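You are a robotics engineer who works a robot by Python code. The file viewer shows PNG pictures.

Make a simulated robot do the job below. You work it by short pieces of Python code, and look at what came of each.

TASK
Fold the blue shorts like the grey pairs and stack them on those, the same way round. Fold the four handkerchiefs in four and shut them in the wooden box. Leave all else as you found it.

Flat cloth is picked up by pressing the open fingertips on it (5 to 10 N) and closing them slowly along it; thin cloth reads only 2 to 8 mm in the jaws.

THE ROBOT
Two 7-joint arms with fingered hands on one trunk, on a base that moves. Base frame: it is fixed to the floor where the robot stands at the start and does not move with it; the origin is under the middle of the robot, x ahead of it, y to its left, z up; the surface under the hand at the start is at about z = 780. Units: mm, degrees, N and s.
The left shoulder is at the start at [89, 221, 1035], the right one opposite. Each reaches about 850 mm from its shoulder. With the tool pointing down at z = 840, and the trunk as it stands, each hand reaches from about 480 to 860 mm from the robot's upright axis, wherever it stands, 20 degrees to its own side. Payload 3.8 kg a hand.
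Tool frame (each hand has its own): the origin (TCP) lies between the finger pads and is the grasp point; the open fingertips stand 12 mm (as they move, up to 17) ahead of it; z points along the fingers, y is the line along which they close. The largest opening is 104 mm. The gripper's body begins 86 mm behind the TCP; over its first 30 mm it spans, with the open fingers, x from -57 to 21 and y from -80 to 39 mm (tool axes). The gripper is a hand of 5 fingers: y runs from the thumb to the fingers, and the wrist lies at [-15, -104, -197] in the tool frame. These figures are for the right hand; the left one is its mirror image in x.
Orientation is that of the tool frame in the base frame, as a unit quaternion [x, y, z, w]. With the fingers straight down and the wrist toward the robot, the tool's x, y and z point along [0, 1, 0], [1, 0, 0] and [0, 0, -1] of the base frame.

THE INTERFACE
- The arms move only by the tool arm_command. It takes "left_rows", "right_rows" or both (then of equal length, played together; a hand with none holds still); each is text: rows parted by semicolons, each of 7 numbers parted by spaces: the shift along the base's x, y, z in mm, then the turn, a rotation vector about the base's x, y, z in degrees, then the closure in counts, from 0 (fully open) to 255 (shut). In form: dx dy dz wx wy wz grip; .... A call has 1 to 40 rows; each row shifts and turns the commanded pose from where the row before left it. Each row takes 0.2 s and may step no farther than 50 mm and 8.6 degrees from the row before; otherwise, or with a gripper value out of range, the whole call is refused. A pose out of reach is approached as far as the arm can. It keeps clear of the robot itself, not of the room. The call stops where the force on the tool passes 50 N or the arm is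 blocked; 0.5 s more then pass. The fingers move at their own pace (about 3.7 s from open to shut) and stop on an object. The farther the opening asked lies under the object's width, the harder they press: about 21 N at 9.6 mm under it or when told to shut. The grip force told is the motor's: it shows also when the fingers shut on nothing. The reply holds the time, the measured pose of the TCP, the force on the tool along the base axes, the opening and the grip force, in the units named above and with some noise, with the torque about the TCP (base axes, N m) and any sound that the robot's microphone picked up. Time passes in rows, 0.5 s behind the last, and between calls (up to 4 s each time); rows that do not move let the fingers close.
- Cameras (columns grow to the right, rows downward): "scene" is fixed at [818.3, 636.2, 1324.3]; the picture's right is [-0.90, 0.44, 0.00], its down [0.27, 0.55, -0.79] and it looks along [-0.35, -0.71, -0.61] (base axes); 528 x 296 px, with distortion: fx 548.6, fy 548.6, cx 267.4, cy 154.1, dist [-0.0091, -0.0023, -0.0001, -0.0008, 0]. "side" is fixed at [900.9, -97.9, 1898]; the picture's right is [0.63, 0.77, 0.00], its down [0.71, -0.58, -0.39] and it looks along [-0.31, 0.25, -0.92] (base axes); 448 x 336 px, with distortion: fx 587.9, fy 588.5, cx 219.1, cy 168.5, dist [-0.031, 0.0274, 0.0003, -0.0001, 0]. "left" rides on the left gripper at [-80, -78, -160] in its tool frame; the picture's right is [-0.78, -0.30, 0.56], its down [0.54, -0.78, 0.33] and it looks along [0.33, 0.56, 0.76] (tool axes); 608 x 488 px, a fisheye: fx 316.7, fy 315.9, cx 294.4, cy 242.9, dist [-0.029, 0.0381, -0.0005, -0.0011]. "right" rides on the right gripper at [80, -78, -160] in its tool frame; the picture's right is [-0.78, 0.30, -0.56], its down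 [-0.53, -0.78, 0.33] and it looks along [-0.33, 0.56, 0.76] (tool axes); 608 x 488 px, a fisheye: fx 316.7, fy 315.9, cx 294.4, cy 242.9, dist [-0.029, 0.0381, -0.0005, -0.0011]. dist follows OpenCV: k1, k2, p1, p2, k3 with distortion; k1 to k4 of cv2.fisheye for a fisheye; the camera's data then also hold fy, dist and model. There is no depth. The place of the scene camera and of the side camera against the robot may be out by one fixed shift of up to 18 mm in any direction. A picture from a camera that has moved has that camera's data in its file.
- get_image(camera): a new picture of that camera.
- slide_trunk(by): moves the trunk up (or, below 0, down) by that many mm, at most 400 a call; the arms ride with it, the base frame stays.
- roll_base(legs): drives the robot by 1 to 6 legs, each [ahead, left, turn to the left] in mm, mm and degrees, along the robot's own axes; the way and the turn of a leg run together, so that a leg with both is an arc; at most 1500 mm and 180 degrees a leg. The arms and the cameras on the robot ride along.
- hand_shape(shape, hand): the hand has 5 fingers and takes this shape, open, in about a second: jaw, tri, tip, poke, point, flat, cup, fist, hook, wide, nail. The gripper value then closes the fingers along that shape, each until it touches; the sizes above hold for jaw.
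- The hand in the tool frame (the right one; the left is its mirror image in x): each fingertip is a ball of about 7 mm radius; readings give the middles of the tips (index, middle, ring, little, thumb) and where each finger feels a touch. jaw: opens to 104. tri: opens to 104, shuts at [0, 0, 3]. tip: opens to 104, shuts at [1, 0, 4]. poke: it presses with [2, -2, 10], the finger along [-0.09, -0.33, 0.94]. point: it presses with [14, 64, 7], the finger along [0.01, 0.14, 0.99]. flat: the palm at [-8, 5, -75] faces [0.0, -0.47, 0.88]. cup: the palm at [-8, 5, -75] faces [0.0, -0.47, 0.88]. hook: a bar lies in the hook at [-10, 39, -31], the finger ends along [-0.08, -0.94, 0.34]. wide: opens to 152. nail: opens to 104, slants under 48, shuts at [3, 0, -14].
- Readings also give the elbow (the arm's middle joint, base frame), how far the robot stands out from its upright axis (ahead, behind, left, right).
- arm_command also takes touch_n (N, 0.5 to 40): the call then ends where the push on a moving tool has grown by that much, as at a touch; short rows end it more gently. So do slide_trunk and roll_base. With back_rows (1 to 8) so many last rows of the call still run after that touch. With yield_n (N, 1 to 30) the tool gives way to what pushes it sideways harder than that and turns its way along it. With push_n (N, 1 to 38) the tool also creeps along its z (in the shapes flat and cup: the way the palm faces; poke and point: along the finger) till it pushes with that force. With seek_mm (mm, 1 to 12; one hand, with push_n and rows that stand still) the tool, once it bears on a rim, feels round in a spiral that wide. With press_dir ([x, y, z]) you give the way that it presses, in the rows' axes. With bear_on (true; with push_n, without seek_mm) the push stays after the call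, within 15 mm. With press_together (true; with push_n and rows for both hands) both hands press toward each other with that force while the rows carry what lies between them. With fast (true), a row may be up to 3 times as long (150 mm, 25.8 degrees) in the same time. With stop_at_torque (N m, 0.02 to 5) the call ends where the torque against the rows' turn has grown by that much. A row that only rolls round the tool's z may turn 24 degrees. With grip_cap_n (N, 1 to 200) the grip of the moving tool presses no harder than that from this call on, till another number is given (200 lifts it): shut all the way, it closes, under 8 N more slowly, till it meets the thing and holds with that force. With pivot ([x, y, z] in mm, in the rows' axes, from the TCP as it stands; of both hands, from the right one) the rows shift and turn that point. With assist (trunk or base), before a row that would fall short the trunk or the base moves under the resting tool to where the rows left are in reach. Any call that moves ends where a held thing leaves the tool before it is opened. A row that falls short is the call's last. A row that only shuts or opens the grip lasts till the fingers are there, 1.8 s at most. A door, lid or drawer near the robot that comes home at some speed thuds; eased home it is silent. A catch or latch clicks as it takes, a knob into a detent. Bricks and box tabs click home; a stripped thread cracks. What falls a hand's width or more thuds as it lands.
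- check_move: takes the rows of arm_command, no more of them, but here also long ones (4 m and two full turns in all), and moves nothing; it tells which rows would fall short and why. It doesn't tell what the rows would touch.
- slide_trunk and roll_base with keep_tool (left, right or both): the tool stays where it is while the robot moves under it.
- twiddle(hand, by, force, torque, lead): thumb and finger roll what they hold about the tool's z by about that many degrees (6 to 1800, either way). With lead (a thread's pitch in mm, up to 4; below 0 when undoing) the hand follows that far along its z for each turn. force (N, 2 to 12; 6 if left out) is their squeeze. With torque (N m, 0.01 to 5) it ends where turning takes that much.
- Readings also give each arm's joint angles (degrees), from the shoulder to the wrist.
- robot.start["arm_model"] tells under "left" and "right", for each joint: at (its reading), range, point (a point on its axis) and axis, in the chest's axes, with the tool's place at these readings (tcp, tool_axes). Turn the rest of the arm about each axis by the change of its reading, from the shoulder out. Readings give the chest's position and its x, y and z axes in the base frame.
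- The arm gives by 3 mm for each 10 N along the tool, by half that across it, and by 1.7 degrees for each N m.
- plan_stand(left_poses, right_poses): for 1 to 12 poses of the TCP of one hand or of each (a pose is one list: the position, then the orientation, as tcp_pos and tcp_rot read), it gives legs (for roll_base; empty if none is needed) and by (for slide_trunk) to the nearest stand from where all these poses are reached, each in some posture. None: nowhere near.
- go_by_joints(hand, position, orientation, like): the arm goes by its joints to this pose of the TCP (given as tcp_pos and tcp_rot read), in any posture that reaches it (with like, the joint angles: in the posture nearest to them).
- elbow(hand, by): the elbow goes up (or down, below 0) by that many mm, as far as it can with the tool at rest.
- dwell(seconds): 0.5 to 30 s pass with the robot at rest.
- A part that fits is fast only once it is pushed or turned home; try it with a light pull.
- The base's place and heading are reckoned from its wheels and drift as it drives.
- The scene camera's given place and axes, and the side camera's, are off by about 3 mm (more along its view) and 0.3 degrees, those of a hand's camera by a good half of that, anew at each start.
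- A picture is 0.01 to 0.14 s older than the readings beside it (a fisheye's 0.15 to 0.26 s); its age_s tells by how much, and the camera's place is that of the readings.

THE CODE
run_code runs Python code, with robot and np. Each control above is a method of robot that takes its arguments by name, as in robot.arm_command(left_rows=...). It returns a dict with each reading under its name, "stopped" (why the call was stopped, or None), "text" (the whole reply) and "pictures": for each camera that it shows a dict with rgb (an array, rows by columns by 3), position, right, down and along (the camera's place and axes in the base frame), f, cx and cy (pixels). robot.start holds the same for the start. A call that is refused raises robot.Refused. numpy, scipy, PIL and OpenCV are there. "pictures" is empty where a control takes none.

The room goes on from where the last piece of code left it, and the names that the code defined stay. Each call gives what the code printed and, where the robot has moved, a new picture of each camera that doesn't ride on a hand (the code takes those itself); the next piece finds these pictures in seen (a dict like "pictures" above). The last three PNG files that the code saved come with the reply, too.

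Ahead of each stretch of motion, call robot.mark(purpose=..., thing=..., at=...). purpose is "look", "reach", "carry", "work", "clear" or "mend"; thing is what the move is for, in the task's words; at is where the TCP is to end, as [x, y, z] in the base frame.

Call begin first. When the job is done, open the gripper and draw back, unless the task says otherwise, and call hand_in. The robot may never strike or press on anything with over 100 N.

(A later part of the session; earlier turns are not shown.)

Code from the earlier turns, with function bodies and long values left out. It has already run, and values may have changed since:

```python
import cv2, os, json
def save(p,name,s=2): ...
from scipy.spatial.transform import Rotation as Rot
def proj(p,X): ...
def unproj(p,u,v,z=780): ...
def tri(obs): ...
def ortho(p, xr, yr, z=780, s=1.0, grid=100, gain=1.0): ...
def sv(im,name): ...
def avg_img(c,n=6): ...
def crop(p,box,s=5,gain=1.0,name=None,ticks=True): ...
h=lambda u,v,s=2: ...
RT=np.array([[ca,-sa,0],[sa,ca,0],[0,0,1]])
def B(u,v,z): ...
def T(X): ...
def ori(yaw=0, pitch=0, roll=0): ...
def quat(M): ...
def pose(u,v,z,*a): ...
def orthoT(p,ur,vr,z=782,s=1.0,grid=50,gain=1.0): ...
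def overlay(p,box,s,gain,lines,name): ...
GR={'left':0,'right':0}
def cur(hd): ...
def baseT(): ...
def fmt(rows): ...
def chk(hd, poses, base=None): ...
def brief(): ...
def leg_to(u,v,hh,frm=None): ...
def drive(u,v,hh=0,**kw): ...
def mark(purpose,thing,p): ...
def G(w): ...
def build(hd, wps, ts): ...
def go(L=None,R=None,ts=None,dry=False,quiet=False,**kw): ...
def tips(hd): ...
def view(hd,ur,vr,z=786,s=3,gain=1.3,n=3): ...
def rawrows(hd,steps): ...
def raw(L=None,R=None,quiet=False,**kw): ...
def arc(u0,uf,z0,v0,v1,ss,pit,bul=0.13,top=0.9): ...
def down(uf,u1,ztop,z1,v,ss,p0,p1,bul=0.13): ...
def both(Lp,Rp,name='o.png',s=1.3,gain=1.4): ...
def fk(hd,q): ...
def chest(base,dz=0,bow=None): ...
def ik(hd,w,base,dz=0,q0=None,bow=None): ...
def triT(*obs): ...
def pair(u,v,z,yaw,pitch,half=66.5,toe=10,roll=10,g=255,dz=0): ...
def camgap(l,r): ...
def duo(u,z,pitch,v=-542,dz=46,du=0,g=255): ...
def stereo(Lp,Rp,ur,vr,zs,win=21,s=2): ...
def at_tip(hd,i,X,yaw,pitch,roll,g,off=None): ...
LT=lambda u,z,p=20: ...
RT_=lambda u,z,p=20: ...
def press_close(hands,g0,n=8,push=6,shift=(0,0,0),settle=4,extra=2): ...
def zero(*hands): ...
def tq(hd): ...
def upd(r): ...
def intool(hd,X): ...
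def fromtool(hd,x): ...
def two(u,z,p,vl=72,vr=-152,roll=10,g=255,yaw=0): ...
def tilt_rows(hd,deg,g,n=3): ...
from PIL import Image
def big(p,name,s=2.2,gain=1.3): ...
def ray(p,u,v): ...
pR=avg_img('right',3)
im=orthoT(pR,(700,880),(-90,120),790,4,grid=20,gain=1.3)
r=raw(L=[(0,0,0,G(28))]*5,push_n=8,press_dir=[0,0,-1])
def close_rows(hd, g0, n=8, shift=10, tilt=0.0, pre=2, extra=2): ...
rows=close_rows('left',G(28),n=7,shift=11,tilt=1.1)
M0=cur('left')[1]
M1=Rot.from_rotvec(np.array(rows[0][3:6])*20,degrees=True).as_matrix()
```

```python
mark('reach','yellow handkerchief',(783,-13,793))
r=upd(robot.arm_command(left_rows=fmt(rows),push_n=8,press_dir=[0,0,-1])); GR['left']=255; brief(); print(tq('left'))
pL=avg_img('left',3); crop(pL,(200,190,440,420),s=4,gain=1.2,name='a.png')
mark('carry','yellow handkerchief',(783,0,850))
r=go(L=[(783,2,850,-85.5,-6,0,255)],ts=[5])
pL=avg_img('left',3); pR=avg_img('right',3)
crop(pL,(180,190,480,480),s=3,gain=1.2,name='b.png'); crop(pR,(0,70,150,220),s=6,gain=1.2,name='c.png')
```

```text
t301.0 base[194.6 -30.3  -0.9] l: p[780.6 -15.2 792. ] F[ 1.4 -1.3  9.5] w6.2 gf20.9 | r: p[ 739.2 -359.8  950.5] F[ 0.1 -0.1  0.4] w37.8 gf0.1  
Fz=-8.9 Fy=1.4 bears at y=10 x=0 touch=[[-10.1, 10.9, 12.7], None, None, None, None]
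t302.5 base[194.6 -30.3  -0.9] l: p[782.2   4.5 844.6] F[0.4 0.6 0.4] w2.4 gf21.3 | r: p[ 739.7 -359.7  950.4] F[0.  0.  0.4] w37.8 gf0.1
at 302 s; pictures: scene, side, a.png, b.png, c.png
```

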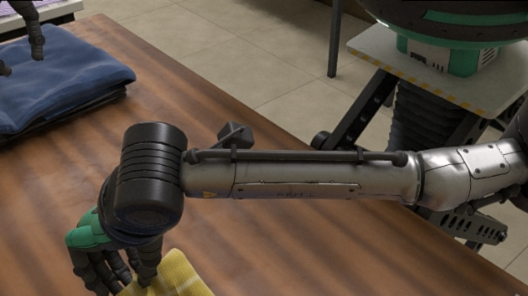

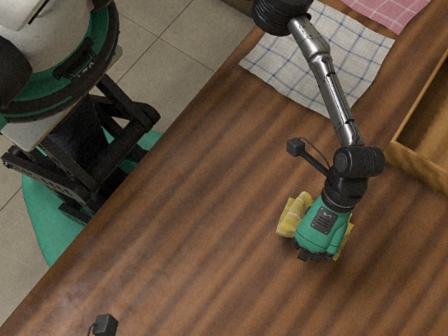

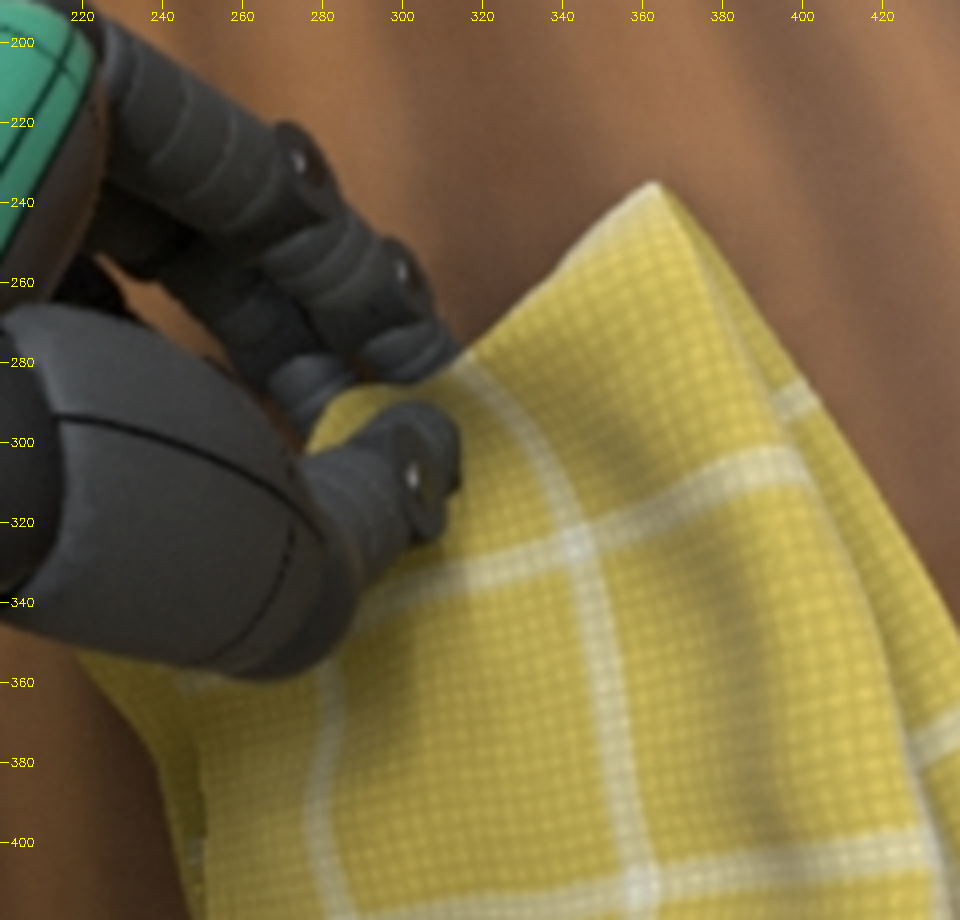

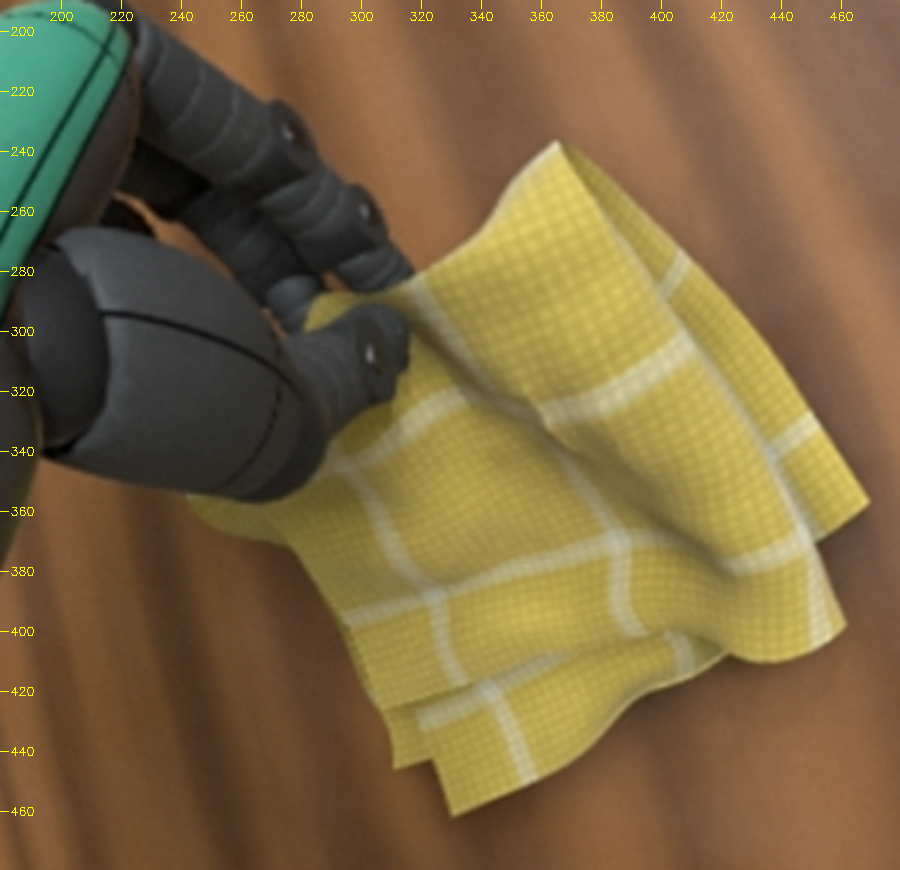

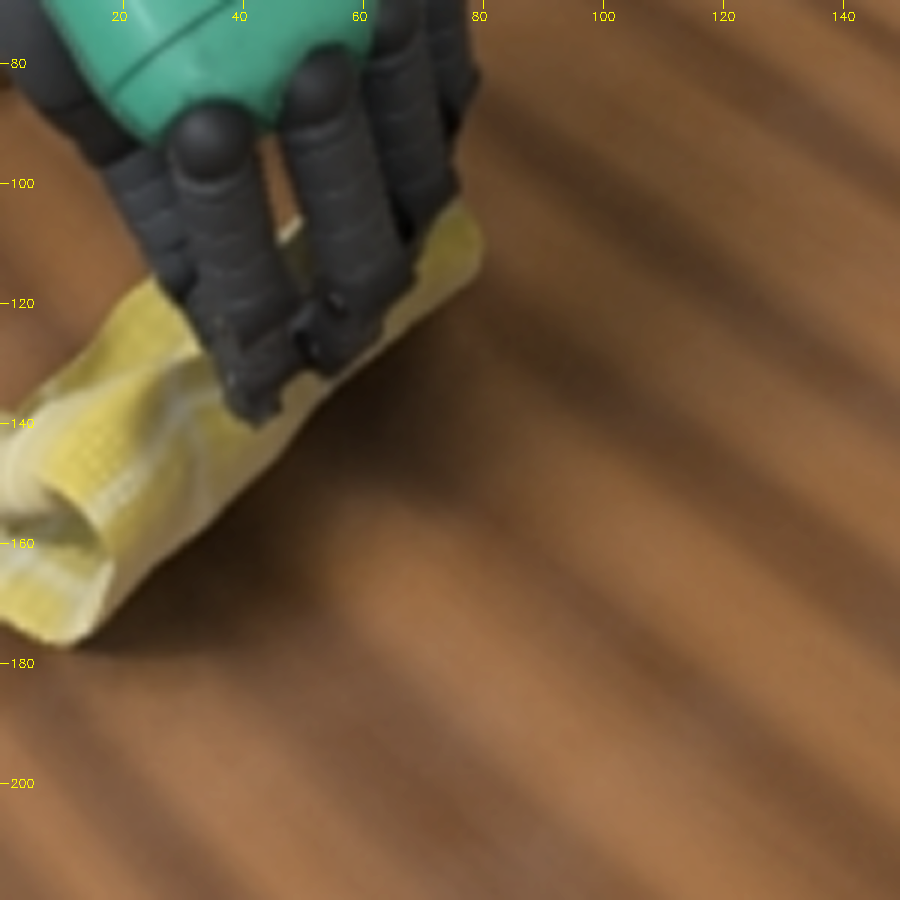

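```python
pS=avg_img('side',6); pC=avg_img('scene',6); pR=avg_img('right',6)
crop(pS,(265,175,375,285),s=8,gain=1.4,name='a.png'); crop(pC,(70,220,230,296),s=8,gain=1.3,name='b.png'); crop(pR,(0,80,100,190),s=8,gain=1.7,name='c.png')
```

```text
at 302 s; pictures: a.png, b.png, c.png
```

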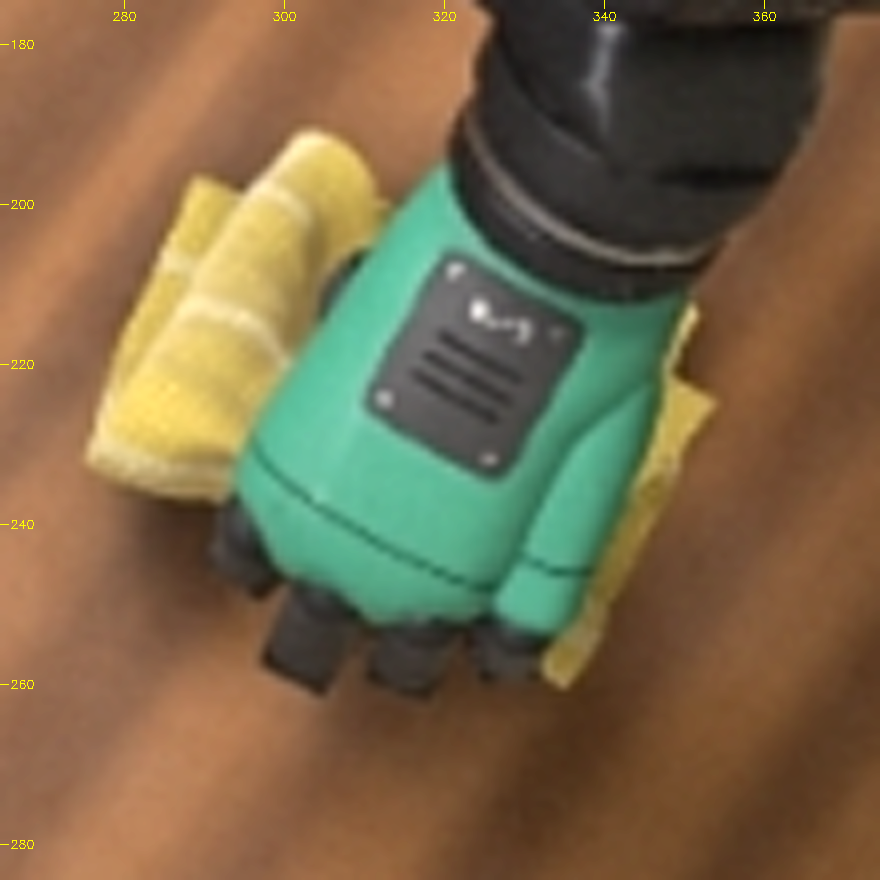

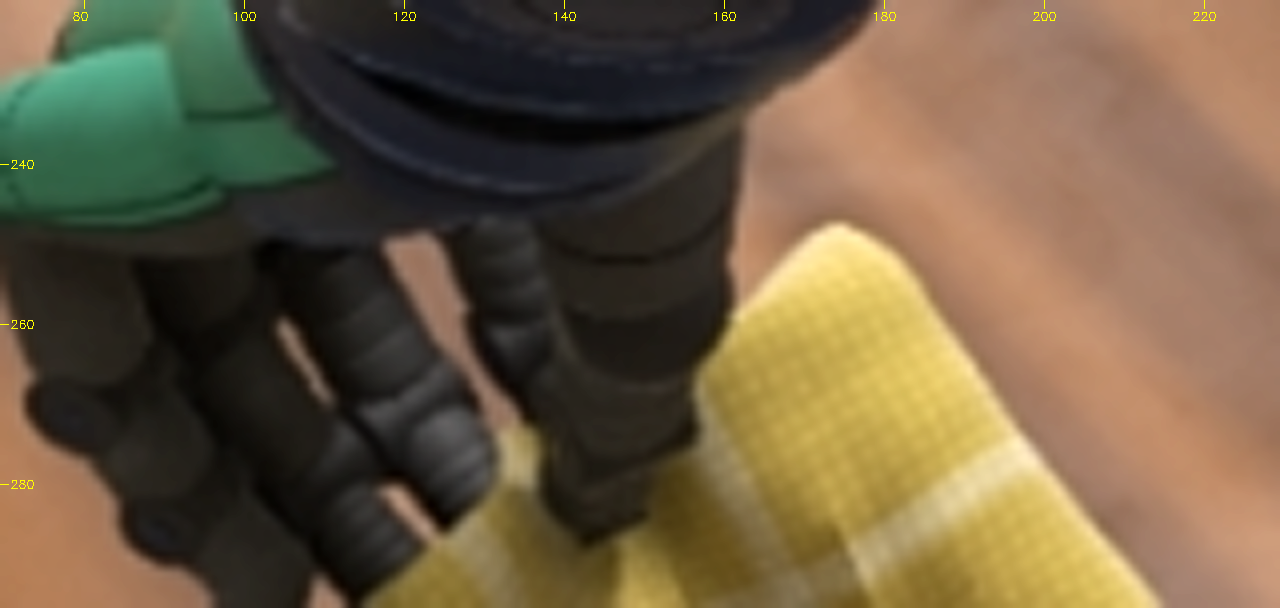

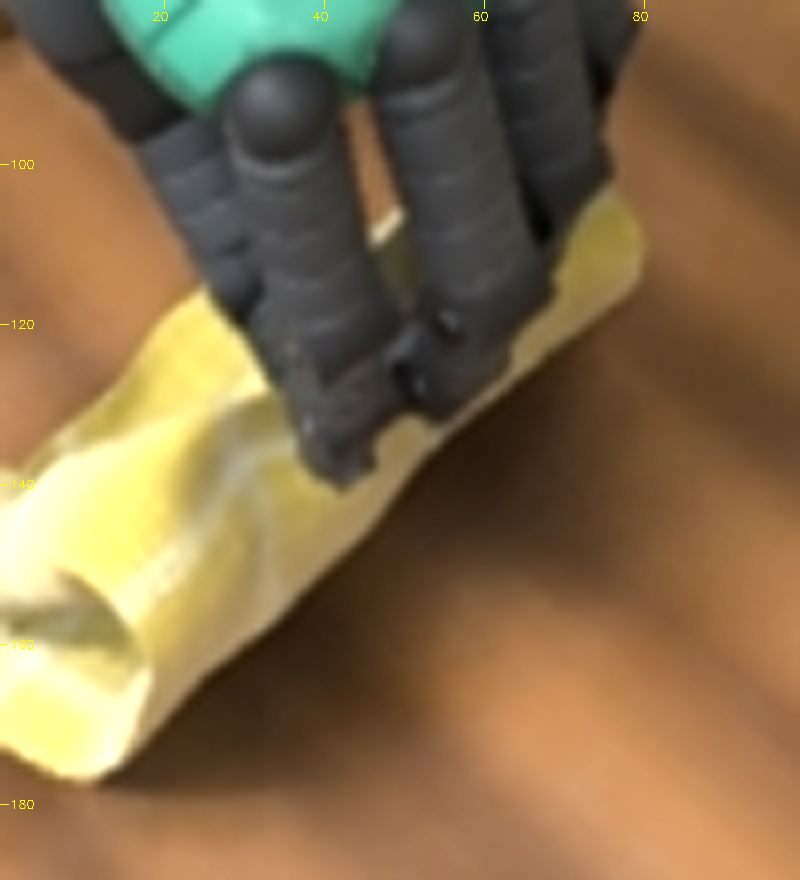

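```python
def short(t): return ' | '.join(l for l in t.split('\n') if 'fingertips' not in l and ('reach' in l or 'short' in l))[:420]
poses=[(905,500,1000,-88,-6,0),(905,550,920,-88,-6,0),(905,500,880,-88,-15,0),(905,450,812,-88,-25,0)]
for b in [(225,420,0),(240,400,0),(225,400,-15),(225,430,-25),(200,430,-25),(200,470,-35)]:
    print(b,short(chk('left',poses,b)))
for j in robot.start['arm_model']['left']['joints'] if 'joints' in robot.start['arm_model']['left'] else []: print(j['range'])
```

```text
(225, 420, 0) left hand would fall short: row 1, 2, 3, 4 (row 1: the arm is stretched; short by 31.0 mm and 1.0 degrees; the last pose is in reach with the trunk moved by -100.0 mm; with assist the robot looks for a place from which the rows are in reach)
(240, 400, 0) left hand would fall short: row 4 (row 4: the arm is stretched; short by 84.0 mm and 10.0 degrees; the last pose is in reach with the trunk moved by -50.0 mm; with assist the robot looks for a place from which the rows are in reach)
(225, 400, -15) every row is in reach
(225, 430, -25) every row is in reach
(200, 430, -25) every row is in reach
(200, 470, -35) every row is in reach
at 302 s; pictures: scene, side
```

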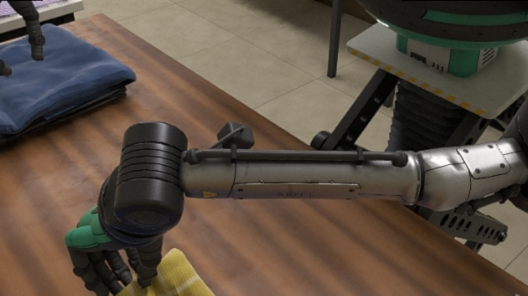

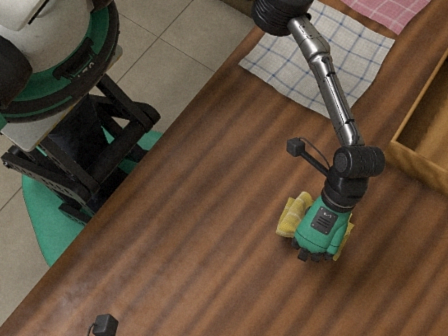

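```python
def pre(w,base):
    # the pose, in today's table frame, that a drive to base carries to w
    bu,bv,bh=baseT(); Z=Rot.from_euler('z',bh-base[2],degrees=True).as_matrix()
    p=Z@(np.array(w[:3],float)-[base[0],base[1],0])+[bu,bv,0]
    return (*p,w[3]+bh-base[2],*w[4:])
BX=(215,400,-20)
w=pre((855,480,1015,-88,-6,0,255),BX); print(np.round(w))
mark('carry','yellow handkerchief',(855,480,1015))
r=go(L=[(783,55,915,-84,-6,0,255),w],ts=[4,12])
pL=avg_img('left',3); big(pL,'a.png',1.6,1.2)
r=drive(*BX)
pL=avg_img('left',3); big(pL,'b.png',2.0,1.2)
pR=avg_img('right',3); big(pR,'c.png',1.5,1.2)
```

```text
[ 773.  255. 1015.  -69.   -6.    0.  255.]
t305.4 base[194.6 -30.3  -0.9] l: p[ 773.7  255.  1015.6] F[-0.  -0.1  0.7] w2.4 gf21.2 | r: p[ 739.9 -359.9  950.1] F[ 0.1 -0.1  0.2] w37.8 gf0.1  
t311.5 base[216.4 394.3 -21.1] l: p[ 855.8  458.4 1014.6] F[-0.  -0.1  0.6] w0.0 gf20.9 | r: p[ 610.3 -105.7  950. ] F[ 0.  -0.2  0.4] w37.8 gf0.0
at 313 s; pictures: scene, side, a.png, b.png, c.png
```

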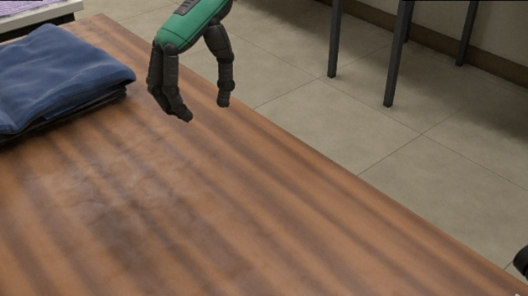

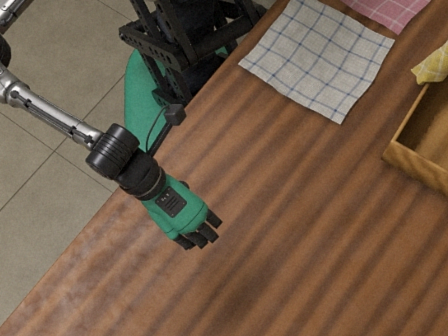

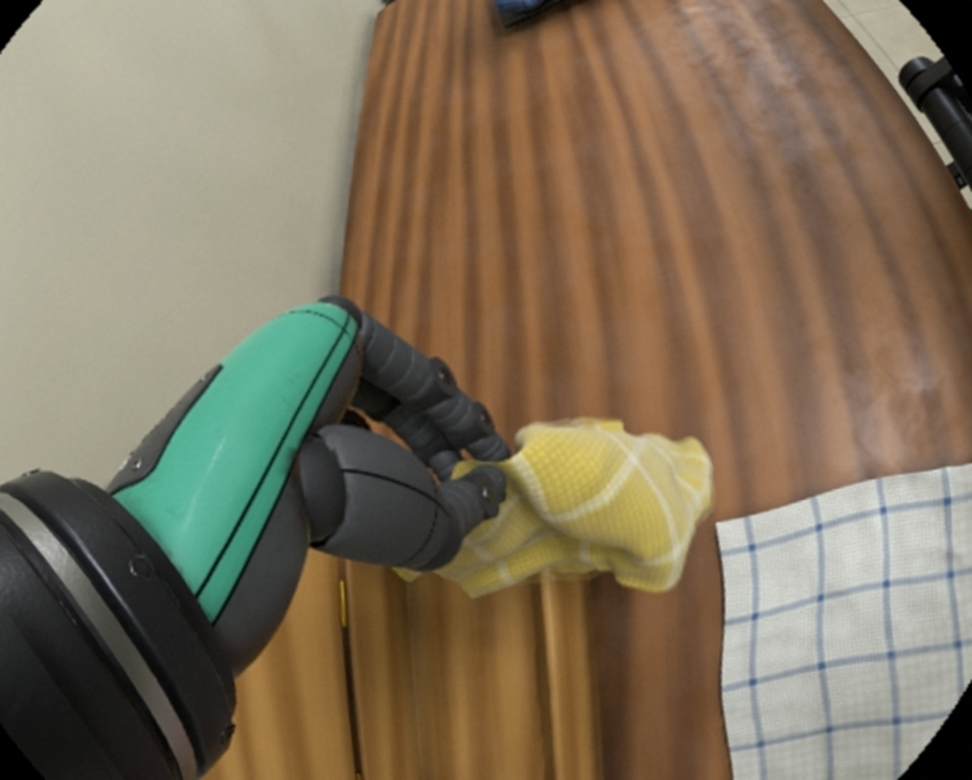

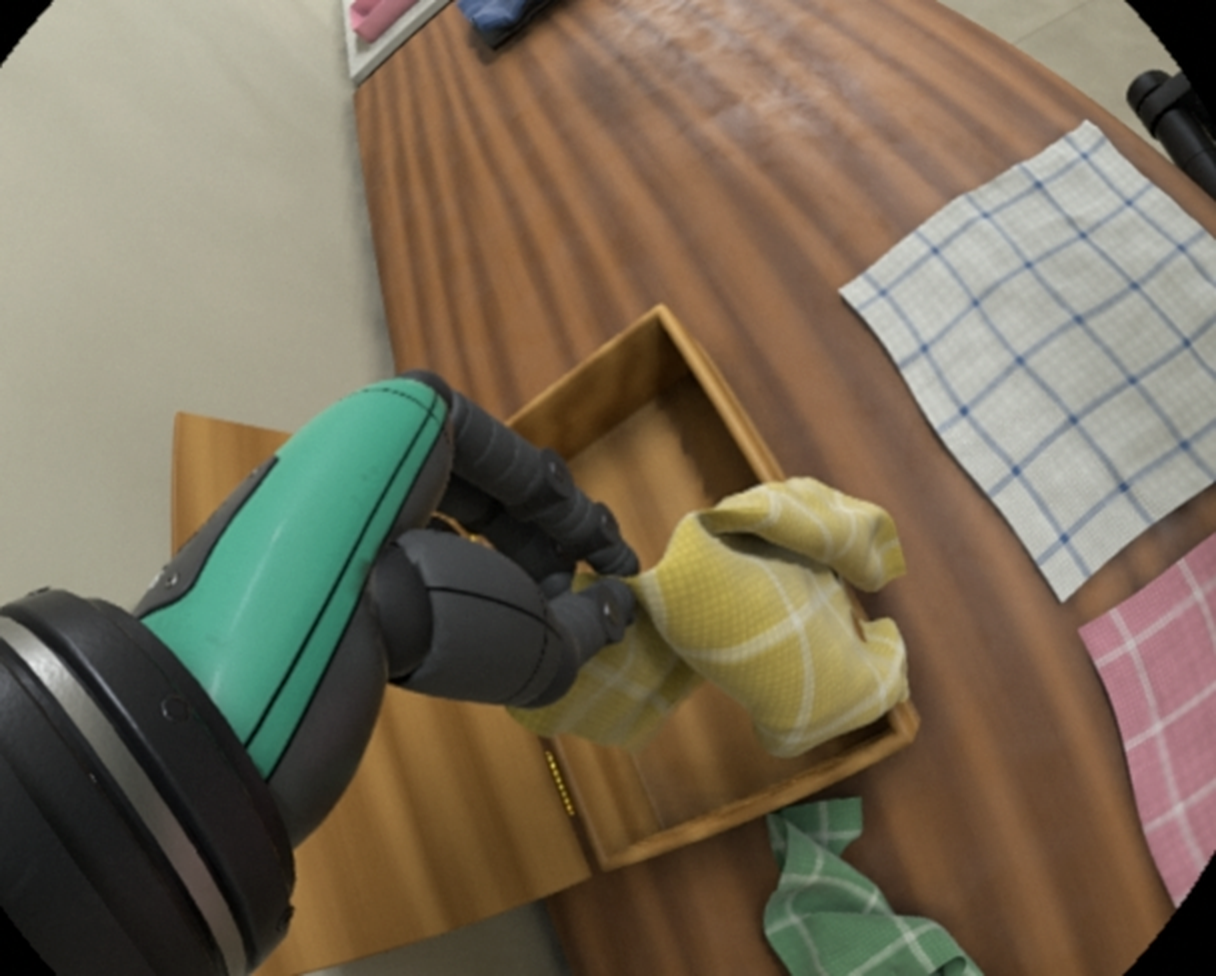

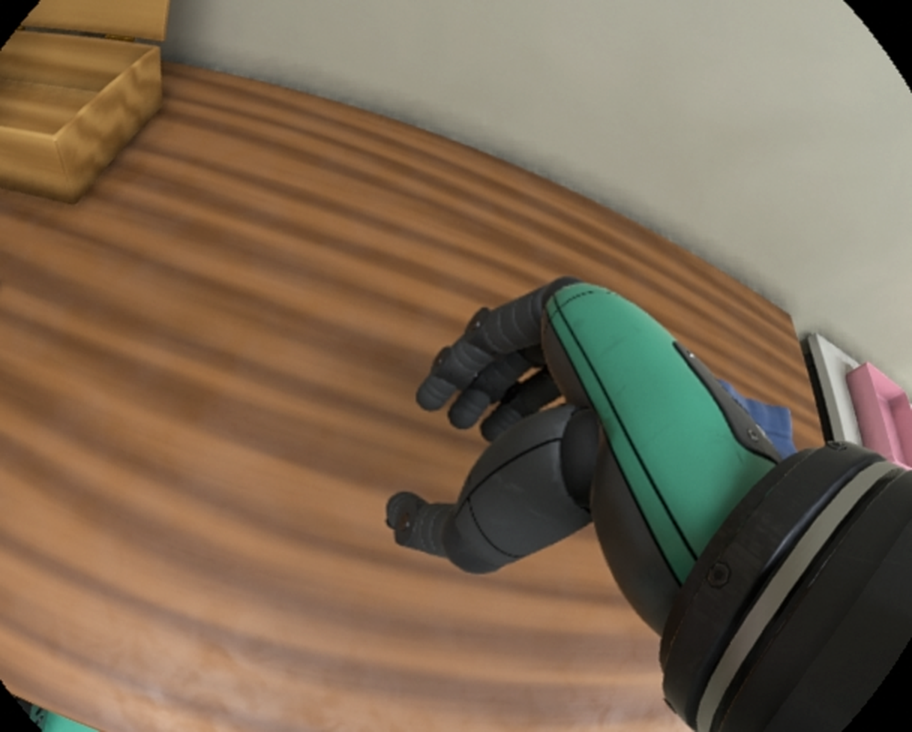

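```python
pL=avg_img('left',6); pS=avg_img('side',6)
crop(pL,(235,220,475,400),s=5,gain=1.25,name='a.png'); crop(pS,(370,10,448,130),s=8,gain=1.4,name='b.png')
for nm,(a,b) in dict(nr=(661,304),nl=(917,735),fl=(603,869)).items(): print(nm,T(unproj(pL,a/2,b/2,860)).round(0))
print('floor nr',T(unproj(pL,690/2,372/2,790)).round(0),'floor fl',T(unproj(pL,664/2,828/2,790)).round(0))
for nm,(a,b) in dict(wfr=(840,290),wfl=(1062,600),wnr=(1087,121),pfr=(1080,630),mint1=(861,799),mint2=(862,835)).items(): print(nm,T(unproj(pL,a/2,b/2,784)).round(0))
for nm,(a,b) in dict(nr=(57,135),fr=(160,47)).items(): print('R',nm,T(unproj(pR,a/1.5,b/1.5,860)).round(0))
print('R bottom',T(unproj(pR,72/1.5,201/1.5,783)).round(0))
print(tips('left'))
```

```text
nr [812. 248. 860.]
nl [802. 548. 860.]
fl [996. 553. 860.]
floor nr [829. 259. 790.] floor fl [985. 545. 790.]
wfr [701. 269. 784.]
wfl [694. 529. 784.]
wnr [438. 266. 784.]
pfr [693. 551. 784.]
mint1 [856. 577. 784.]
mint2 [865. 599. 784.]
R nr [825. 263. 860.]
R fr [1014.  265.  860.]
R bottom [817. 259. 783.]
[[ 848.3  447.9 1008.7]
 [ 866.4  456.3 1011.6]
 [ 883.7  457.2 1015.2]
 [ 899.2  453.5 1026.4]
 [ 854.1  459.4 1013.4]]
at 313 s; pictures: a.png, b.png
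```

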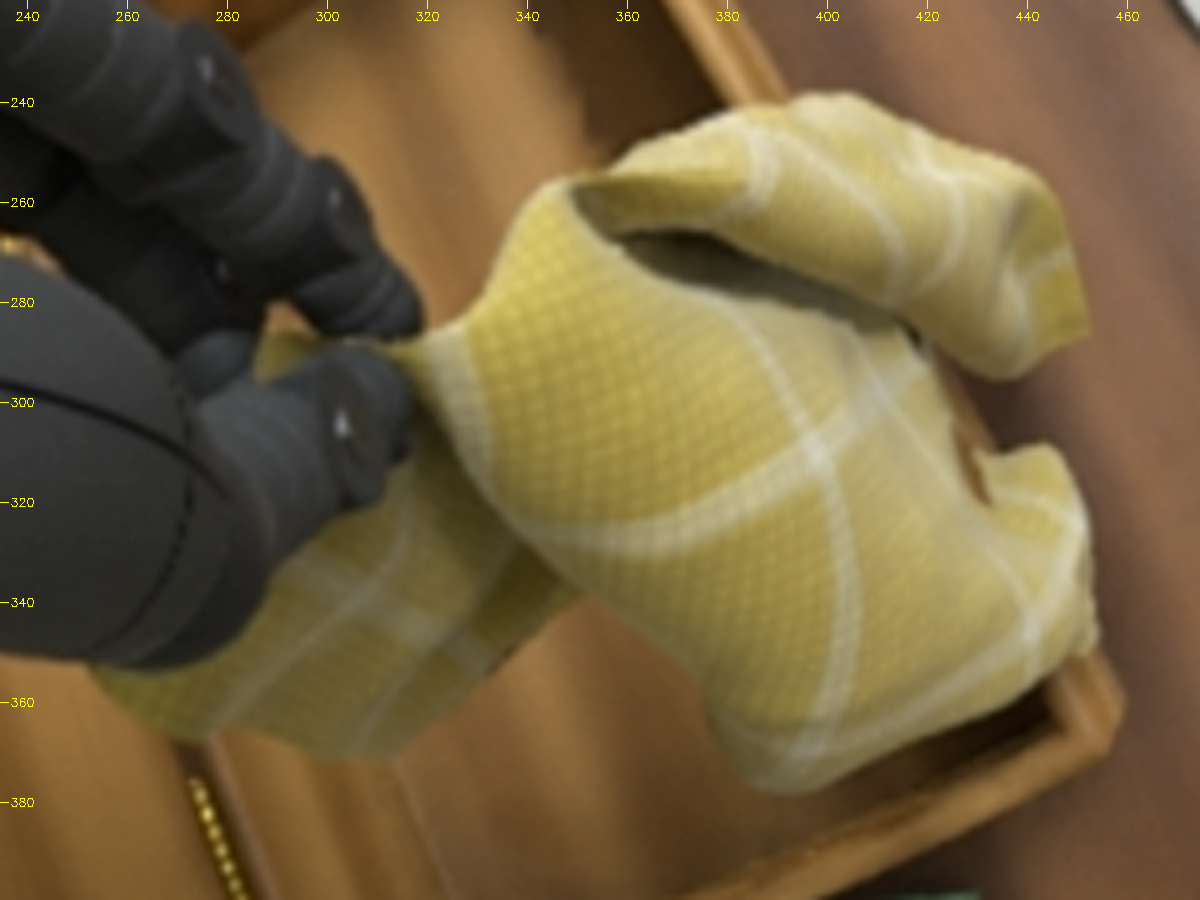

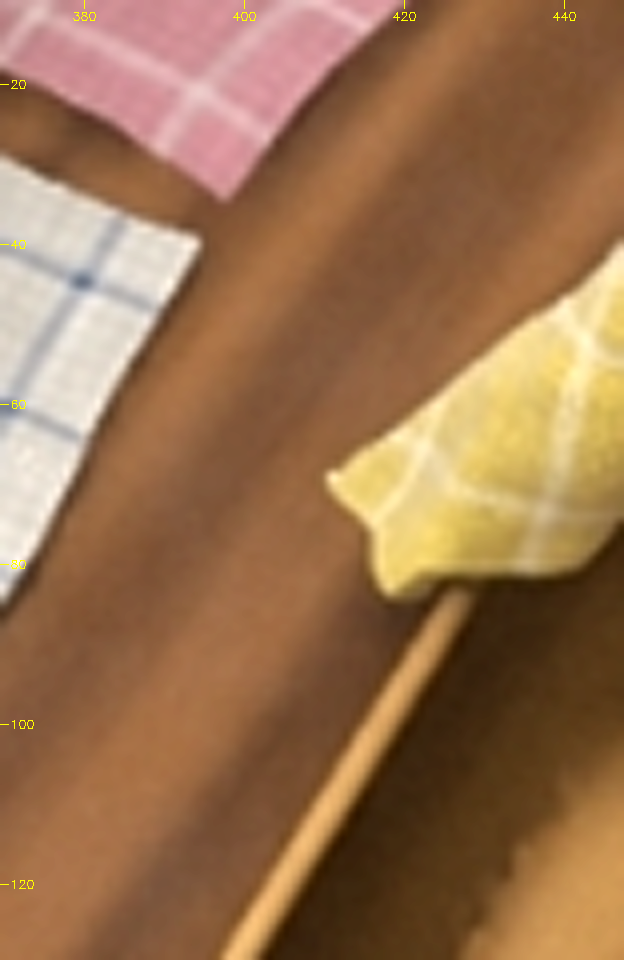

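```python
def shifted(p,du,dv,dz=0):
    q=dict(p); q['position']=np.array(p['position'],float)+RT@np.array([du,dv,dz],float); return q
pSs=shifted(pS,-11.5,-31)
for a in [(452,286),(435,295),(447,256),(402,238),(445,310),(454,345),(392,377)]:
    for b in [(410,69),(418,84)]:
        X,e=triT((pL,*a),(pSs,*b)); print(a,b,X.round(0),np.round(e,1),'dist',round(float(np.linalg.norm(X-cur('left')[0]))))
pR=avg_img('right',4); crop(pR,(0,0,160,160),s=5,gain=1.3,name='a.png')
```

```text
(452, 286) (410, 69) [765. 465. 805.] [7. 7.] dist 228
(452, 286) (418, 84) [780. 462. 776.] [8.7 8.7] dist 250
(435, 295) (410, 69) [776. 463. 812.] [18.2 18.2] dist 218
(435, 295) (418, 84) [792. 460. 780.] [3.4 3.4] dist 243
(447, 256) (410, 69) [760. 439. 839.] [0.1 0.1] dist 201
(447, 256) (418, 84) [775. 434. 816.] [15.5 15.5] dist 216
(402, 238) (410, 69) [777. 408. 883.] [14.1 14.1] dist 161
(402, 238) (418, 84) [792. 401. 860.] [0.1 0.1] dist 176
(445, 310) (410, 69) [775. 481. 787.] [18.6 18.6] dist 243
(445, 310) (418, 84) [791. 481. 751.] [3.5 3.5] dist 272
(454, 345) (410, 69) [779. 523. 736.] [27.3 27.3] dist 297
(454, 345) (418, 84) [797. 528. 689.] [12.3 12.3] dist 338
(392, 377) (410, 69) [816. 498. 818.] [68.1 68.1] dist 204
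(392, 377) (418, 84) [839. 504. 767.] [58.8 58.8] dist 252
at 313 s; pictures: a.png
```

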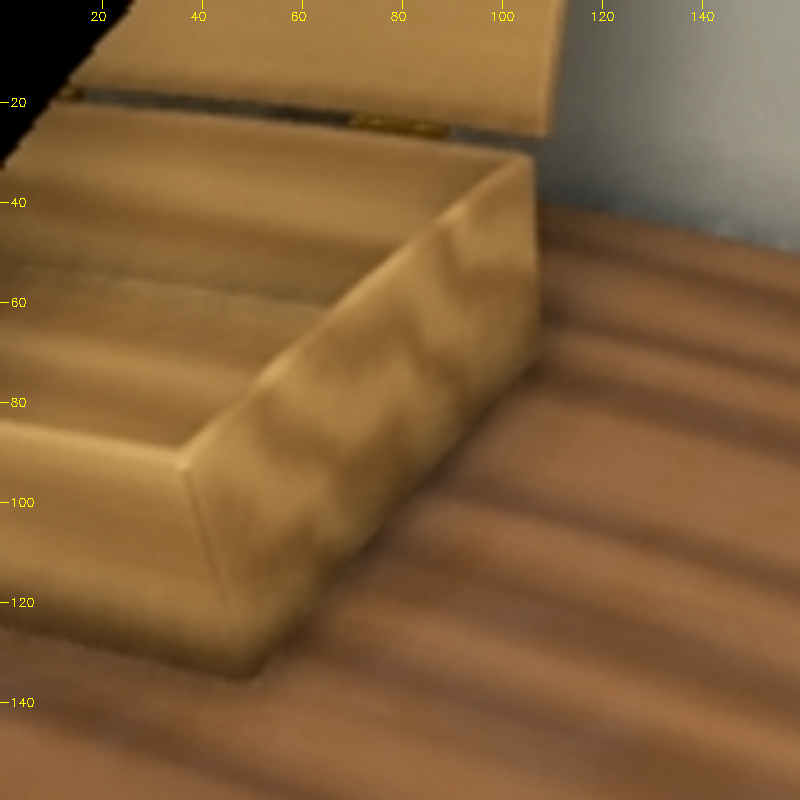

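```python
def Lc(x,y,z,yaw=None,*rest):
    bu,bv,bh=baseT(); c,s=np.cos(np.radians(bh)),np.sin(np.radians(bh))
    p=(bu+c*x-s*y,bv+s*x+c*y,z)
    return p if yaw is None else (*p,yaw+bh,*rest)
def toL(X):
    bu,bv,bh=baseT(); c,s=np.cos(np.radians(bh)),np.sin(np.radians(bh)); X=np.asarray(X,float)
    d0,d1=X[...,0]-bu,X[...,1]-bv
    return np.stack([c*d0+s*d1,-s*d0+c*d1,X[...,2]],-1)
print(toL(cur('left')[0]),toL(cur('right')[0]))
Lw=[(835,450,1100,-85,0,0,255),Lc(540,20,1180,-20,10,0,255)]
Rw=[Lc(540,-300,965,8,0,30,G(40)),Lc(520,-215,985,0,0,62,G(42))]
go(L=Lw,R=Rw,ts=[4,14],dry=True)
print(camgap(Lw[-1],Rw[-1]))
```

```text
[ 573.5  290.  1014.6] [ 547.5 -324.7  950. ]
left max step 39.8 4.5
right max step 10.2 3.8
every row is in reach
357.36220216336613
at 313 s; pictures: scene, side
```

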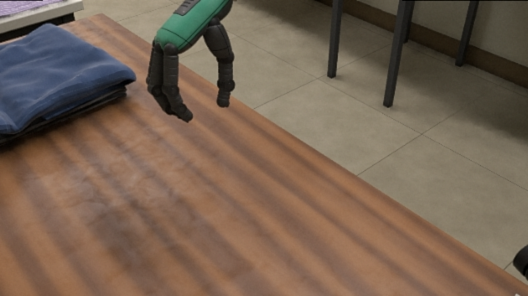

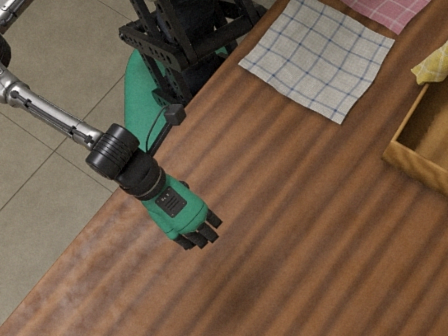

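```python
mark('mend','yellow handkerchief',Lw[-1][:3])
r=go(L=Lw,R=Rw,ts=[5,17])
robot.dwell(seconds=0.5)
pL=avg_img('left',4); pR=avg_img('right',4); pS=avg_img('side',4); pC=avg_img('scene',4)
big(pL,'a.png',1.8,1.2); big(pR,'b.png',2.0,1.3); big(pC,'c.png',2.2,1.2)
```

```text
t316.9 base[216.4 394.3 -21.1] l: p[ 727.8  219.2 1179.4] F[0.1 0.4 0.3] w0.0 gf21.3 | r: p[623.9   6.7 985.3] F[-0.1 -0.3  0.3] w41.6 gf0.1
at 321 s; pictures: scene, side, a.png, b.png, c.png
```

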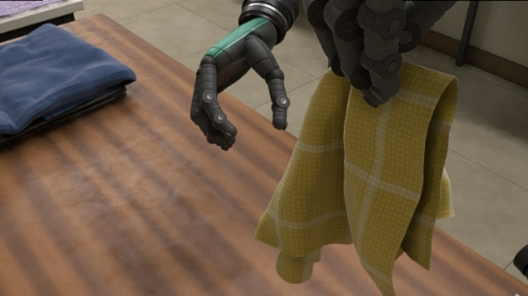

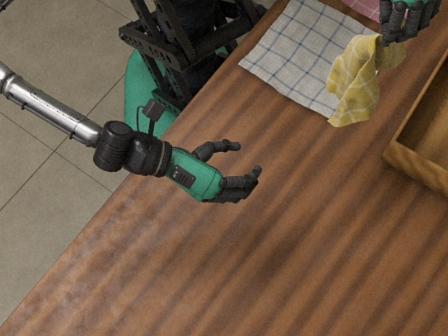

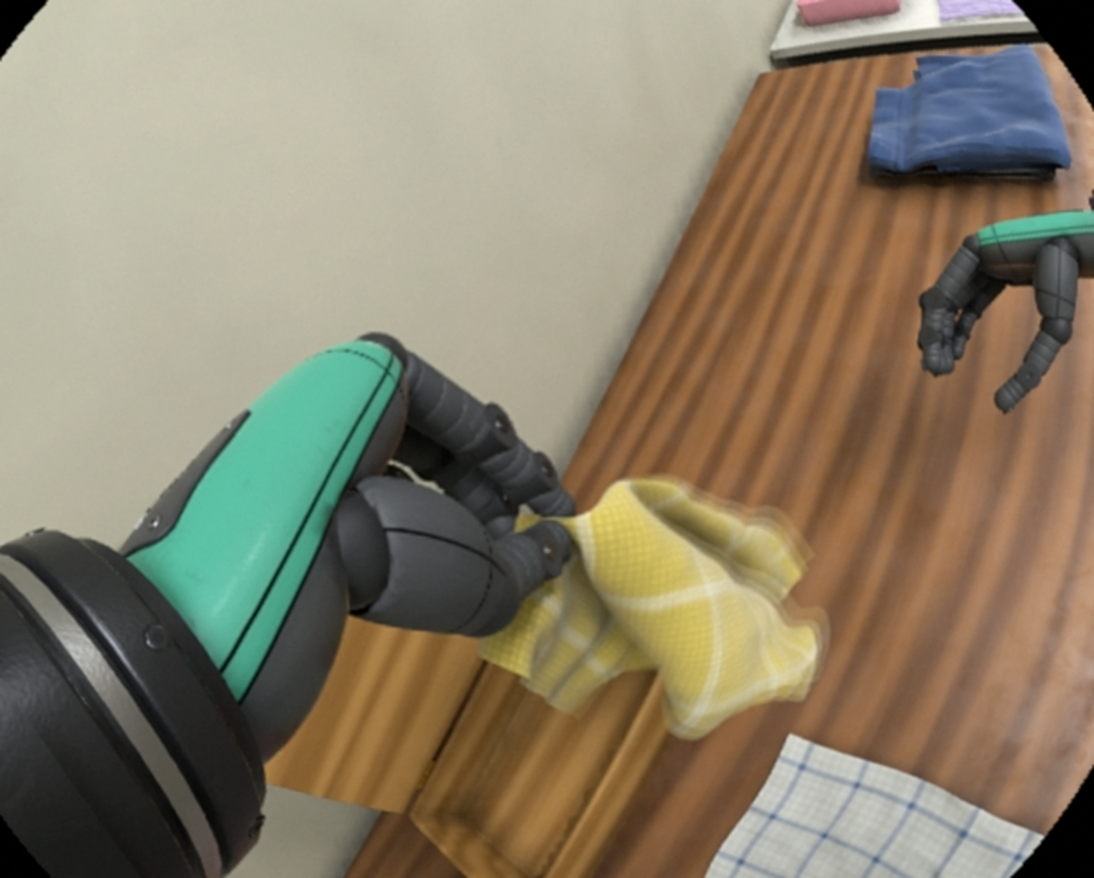

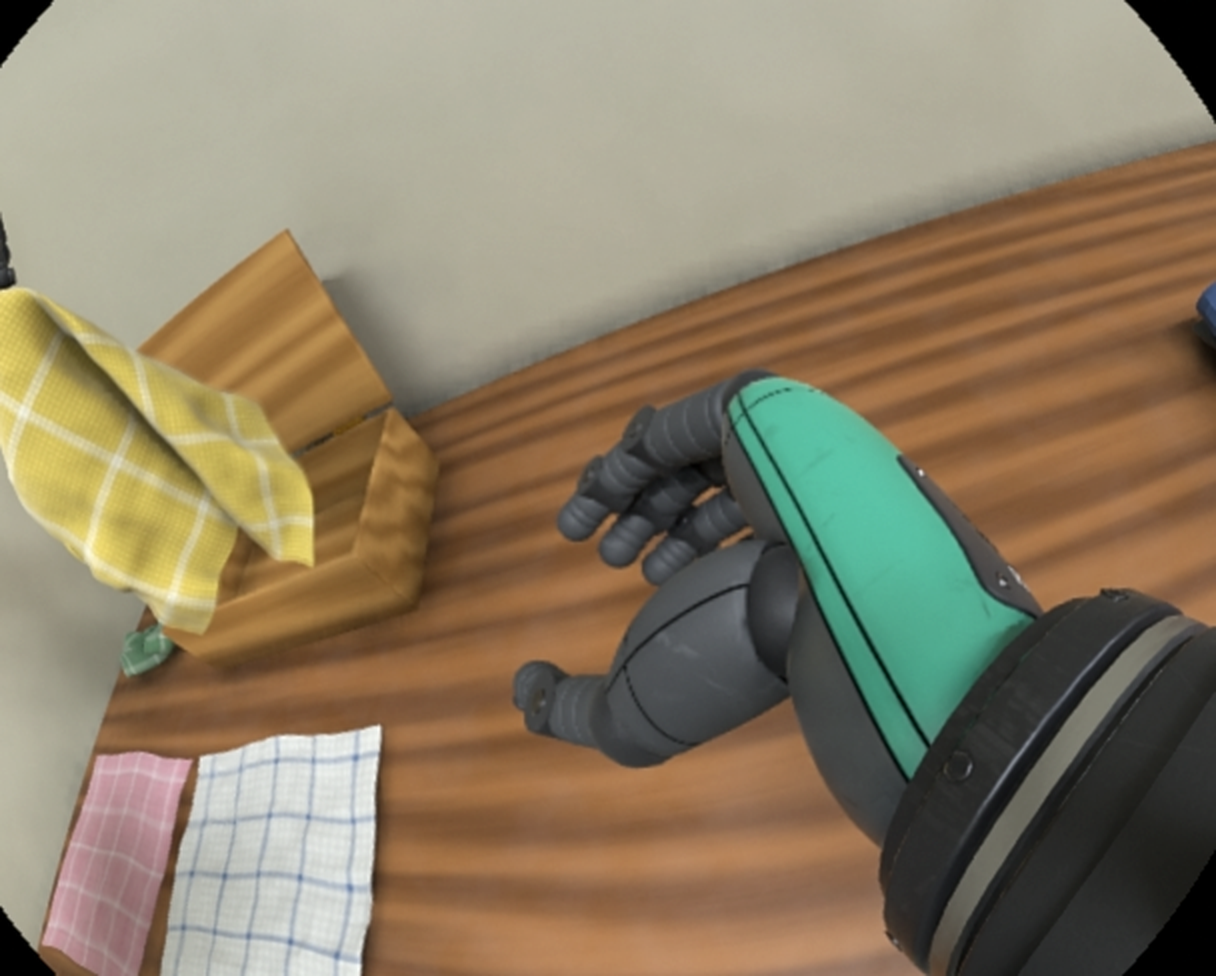

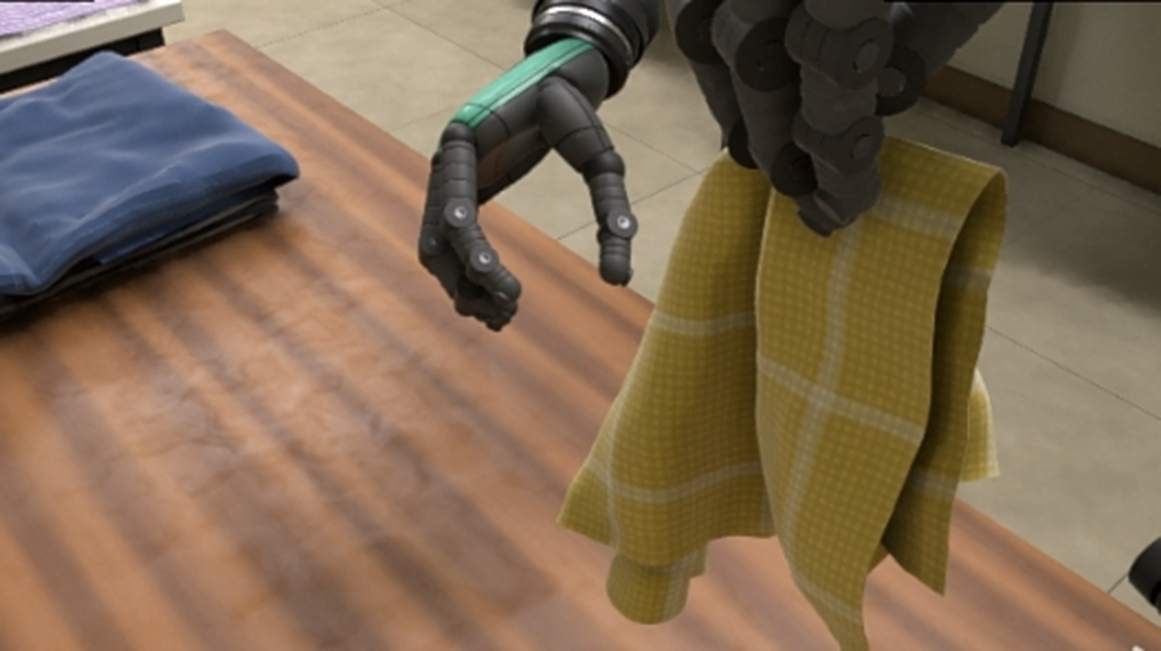

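```python
pL=avg_img('left',3); pR=avg_img('right',3); pS=avg_img('side',4); pC=avg_img('scene',4)
crop(pL,(320,240,480,420),s=5,gain=1.2,name='a.png'); crop(pR,(0,130,190,340),s=5,gain=1.3,name='b.png'); crop(pS,(310,20,410,135),s=8,gain=1.3,name='c.png')
```

```text
at 321 s; pictures: a.png, b.png, c.png
```

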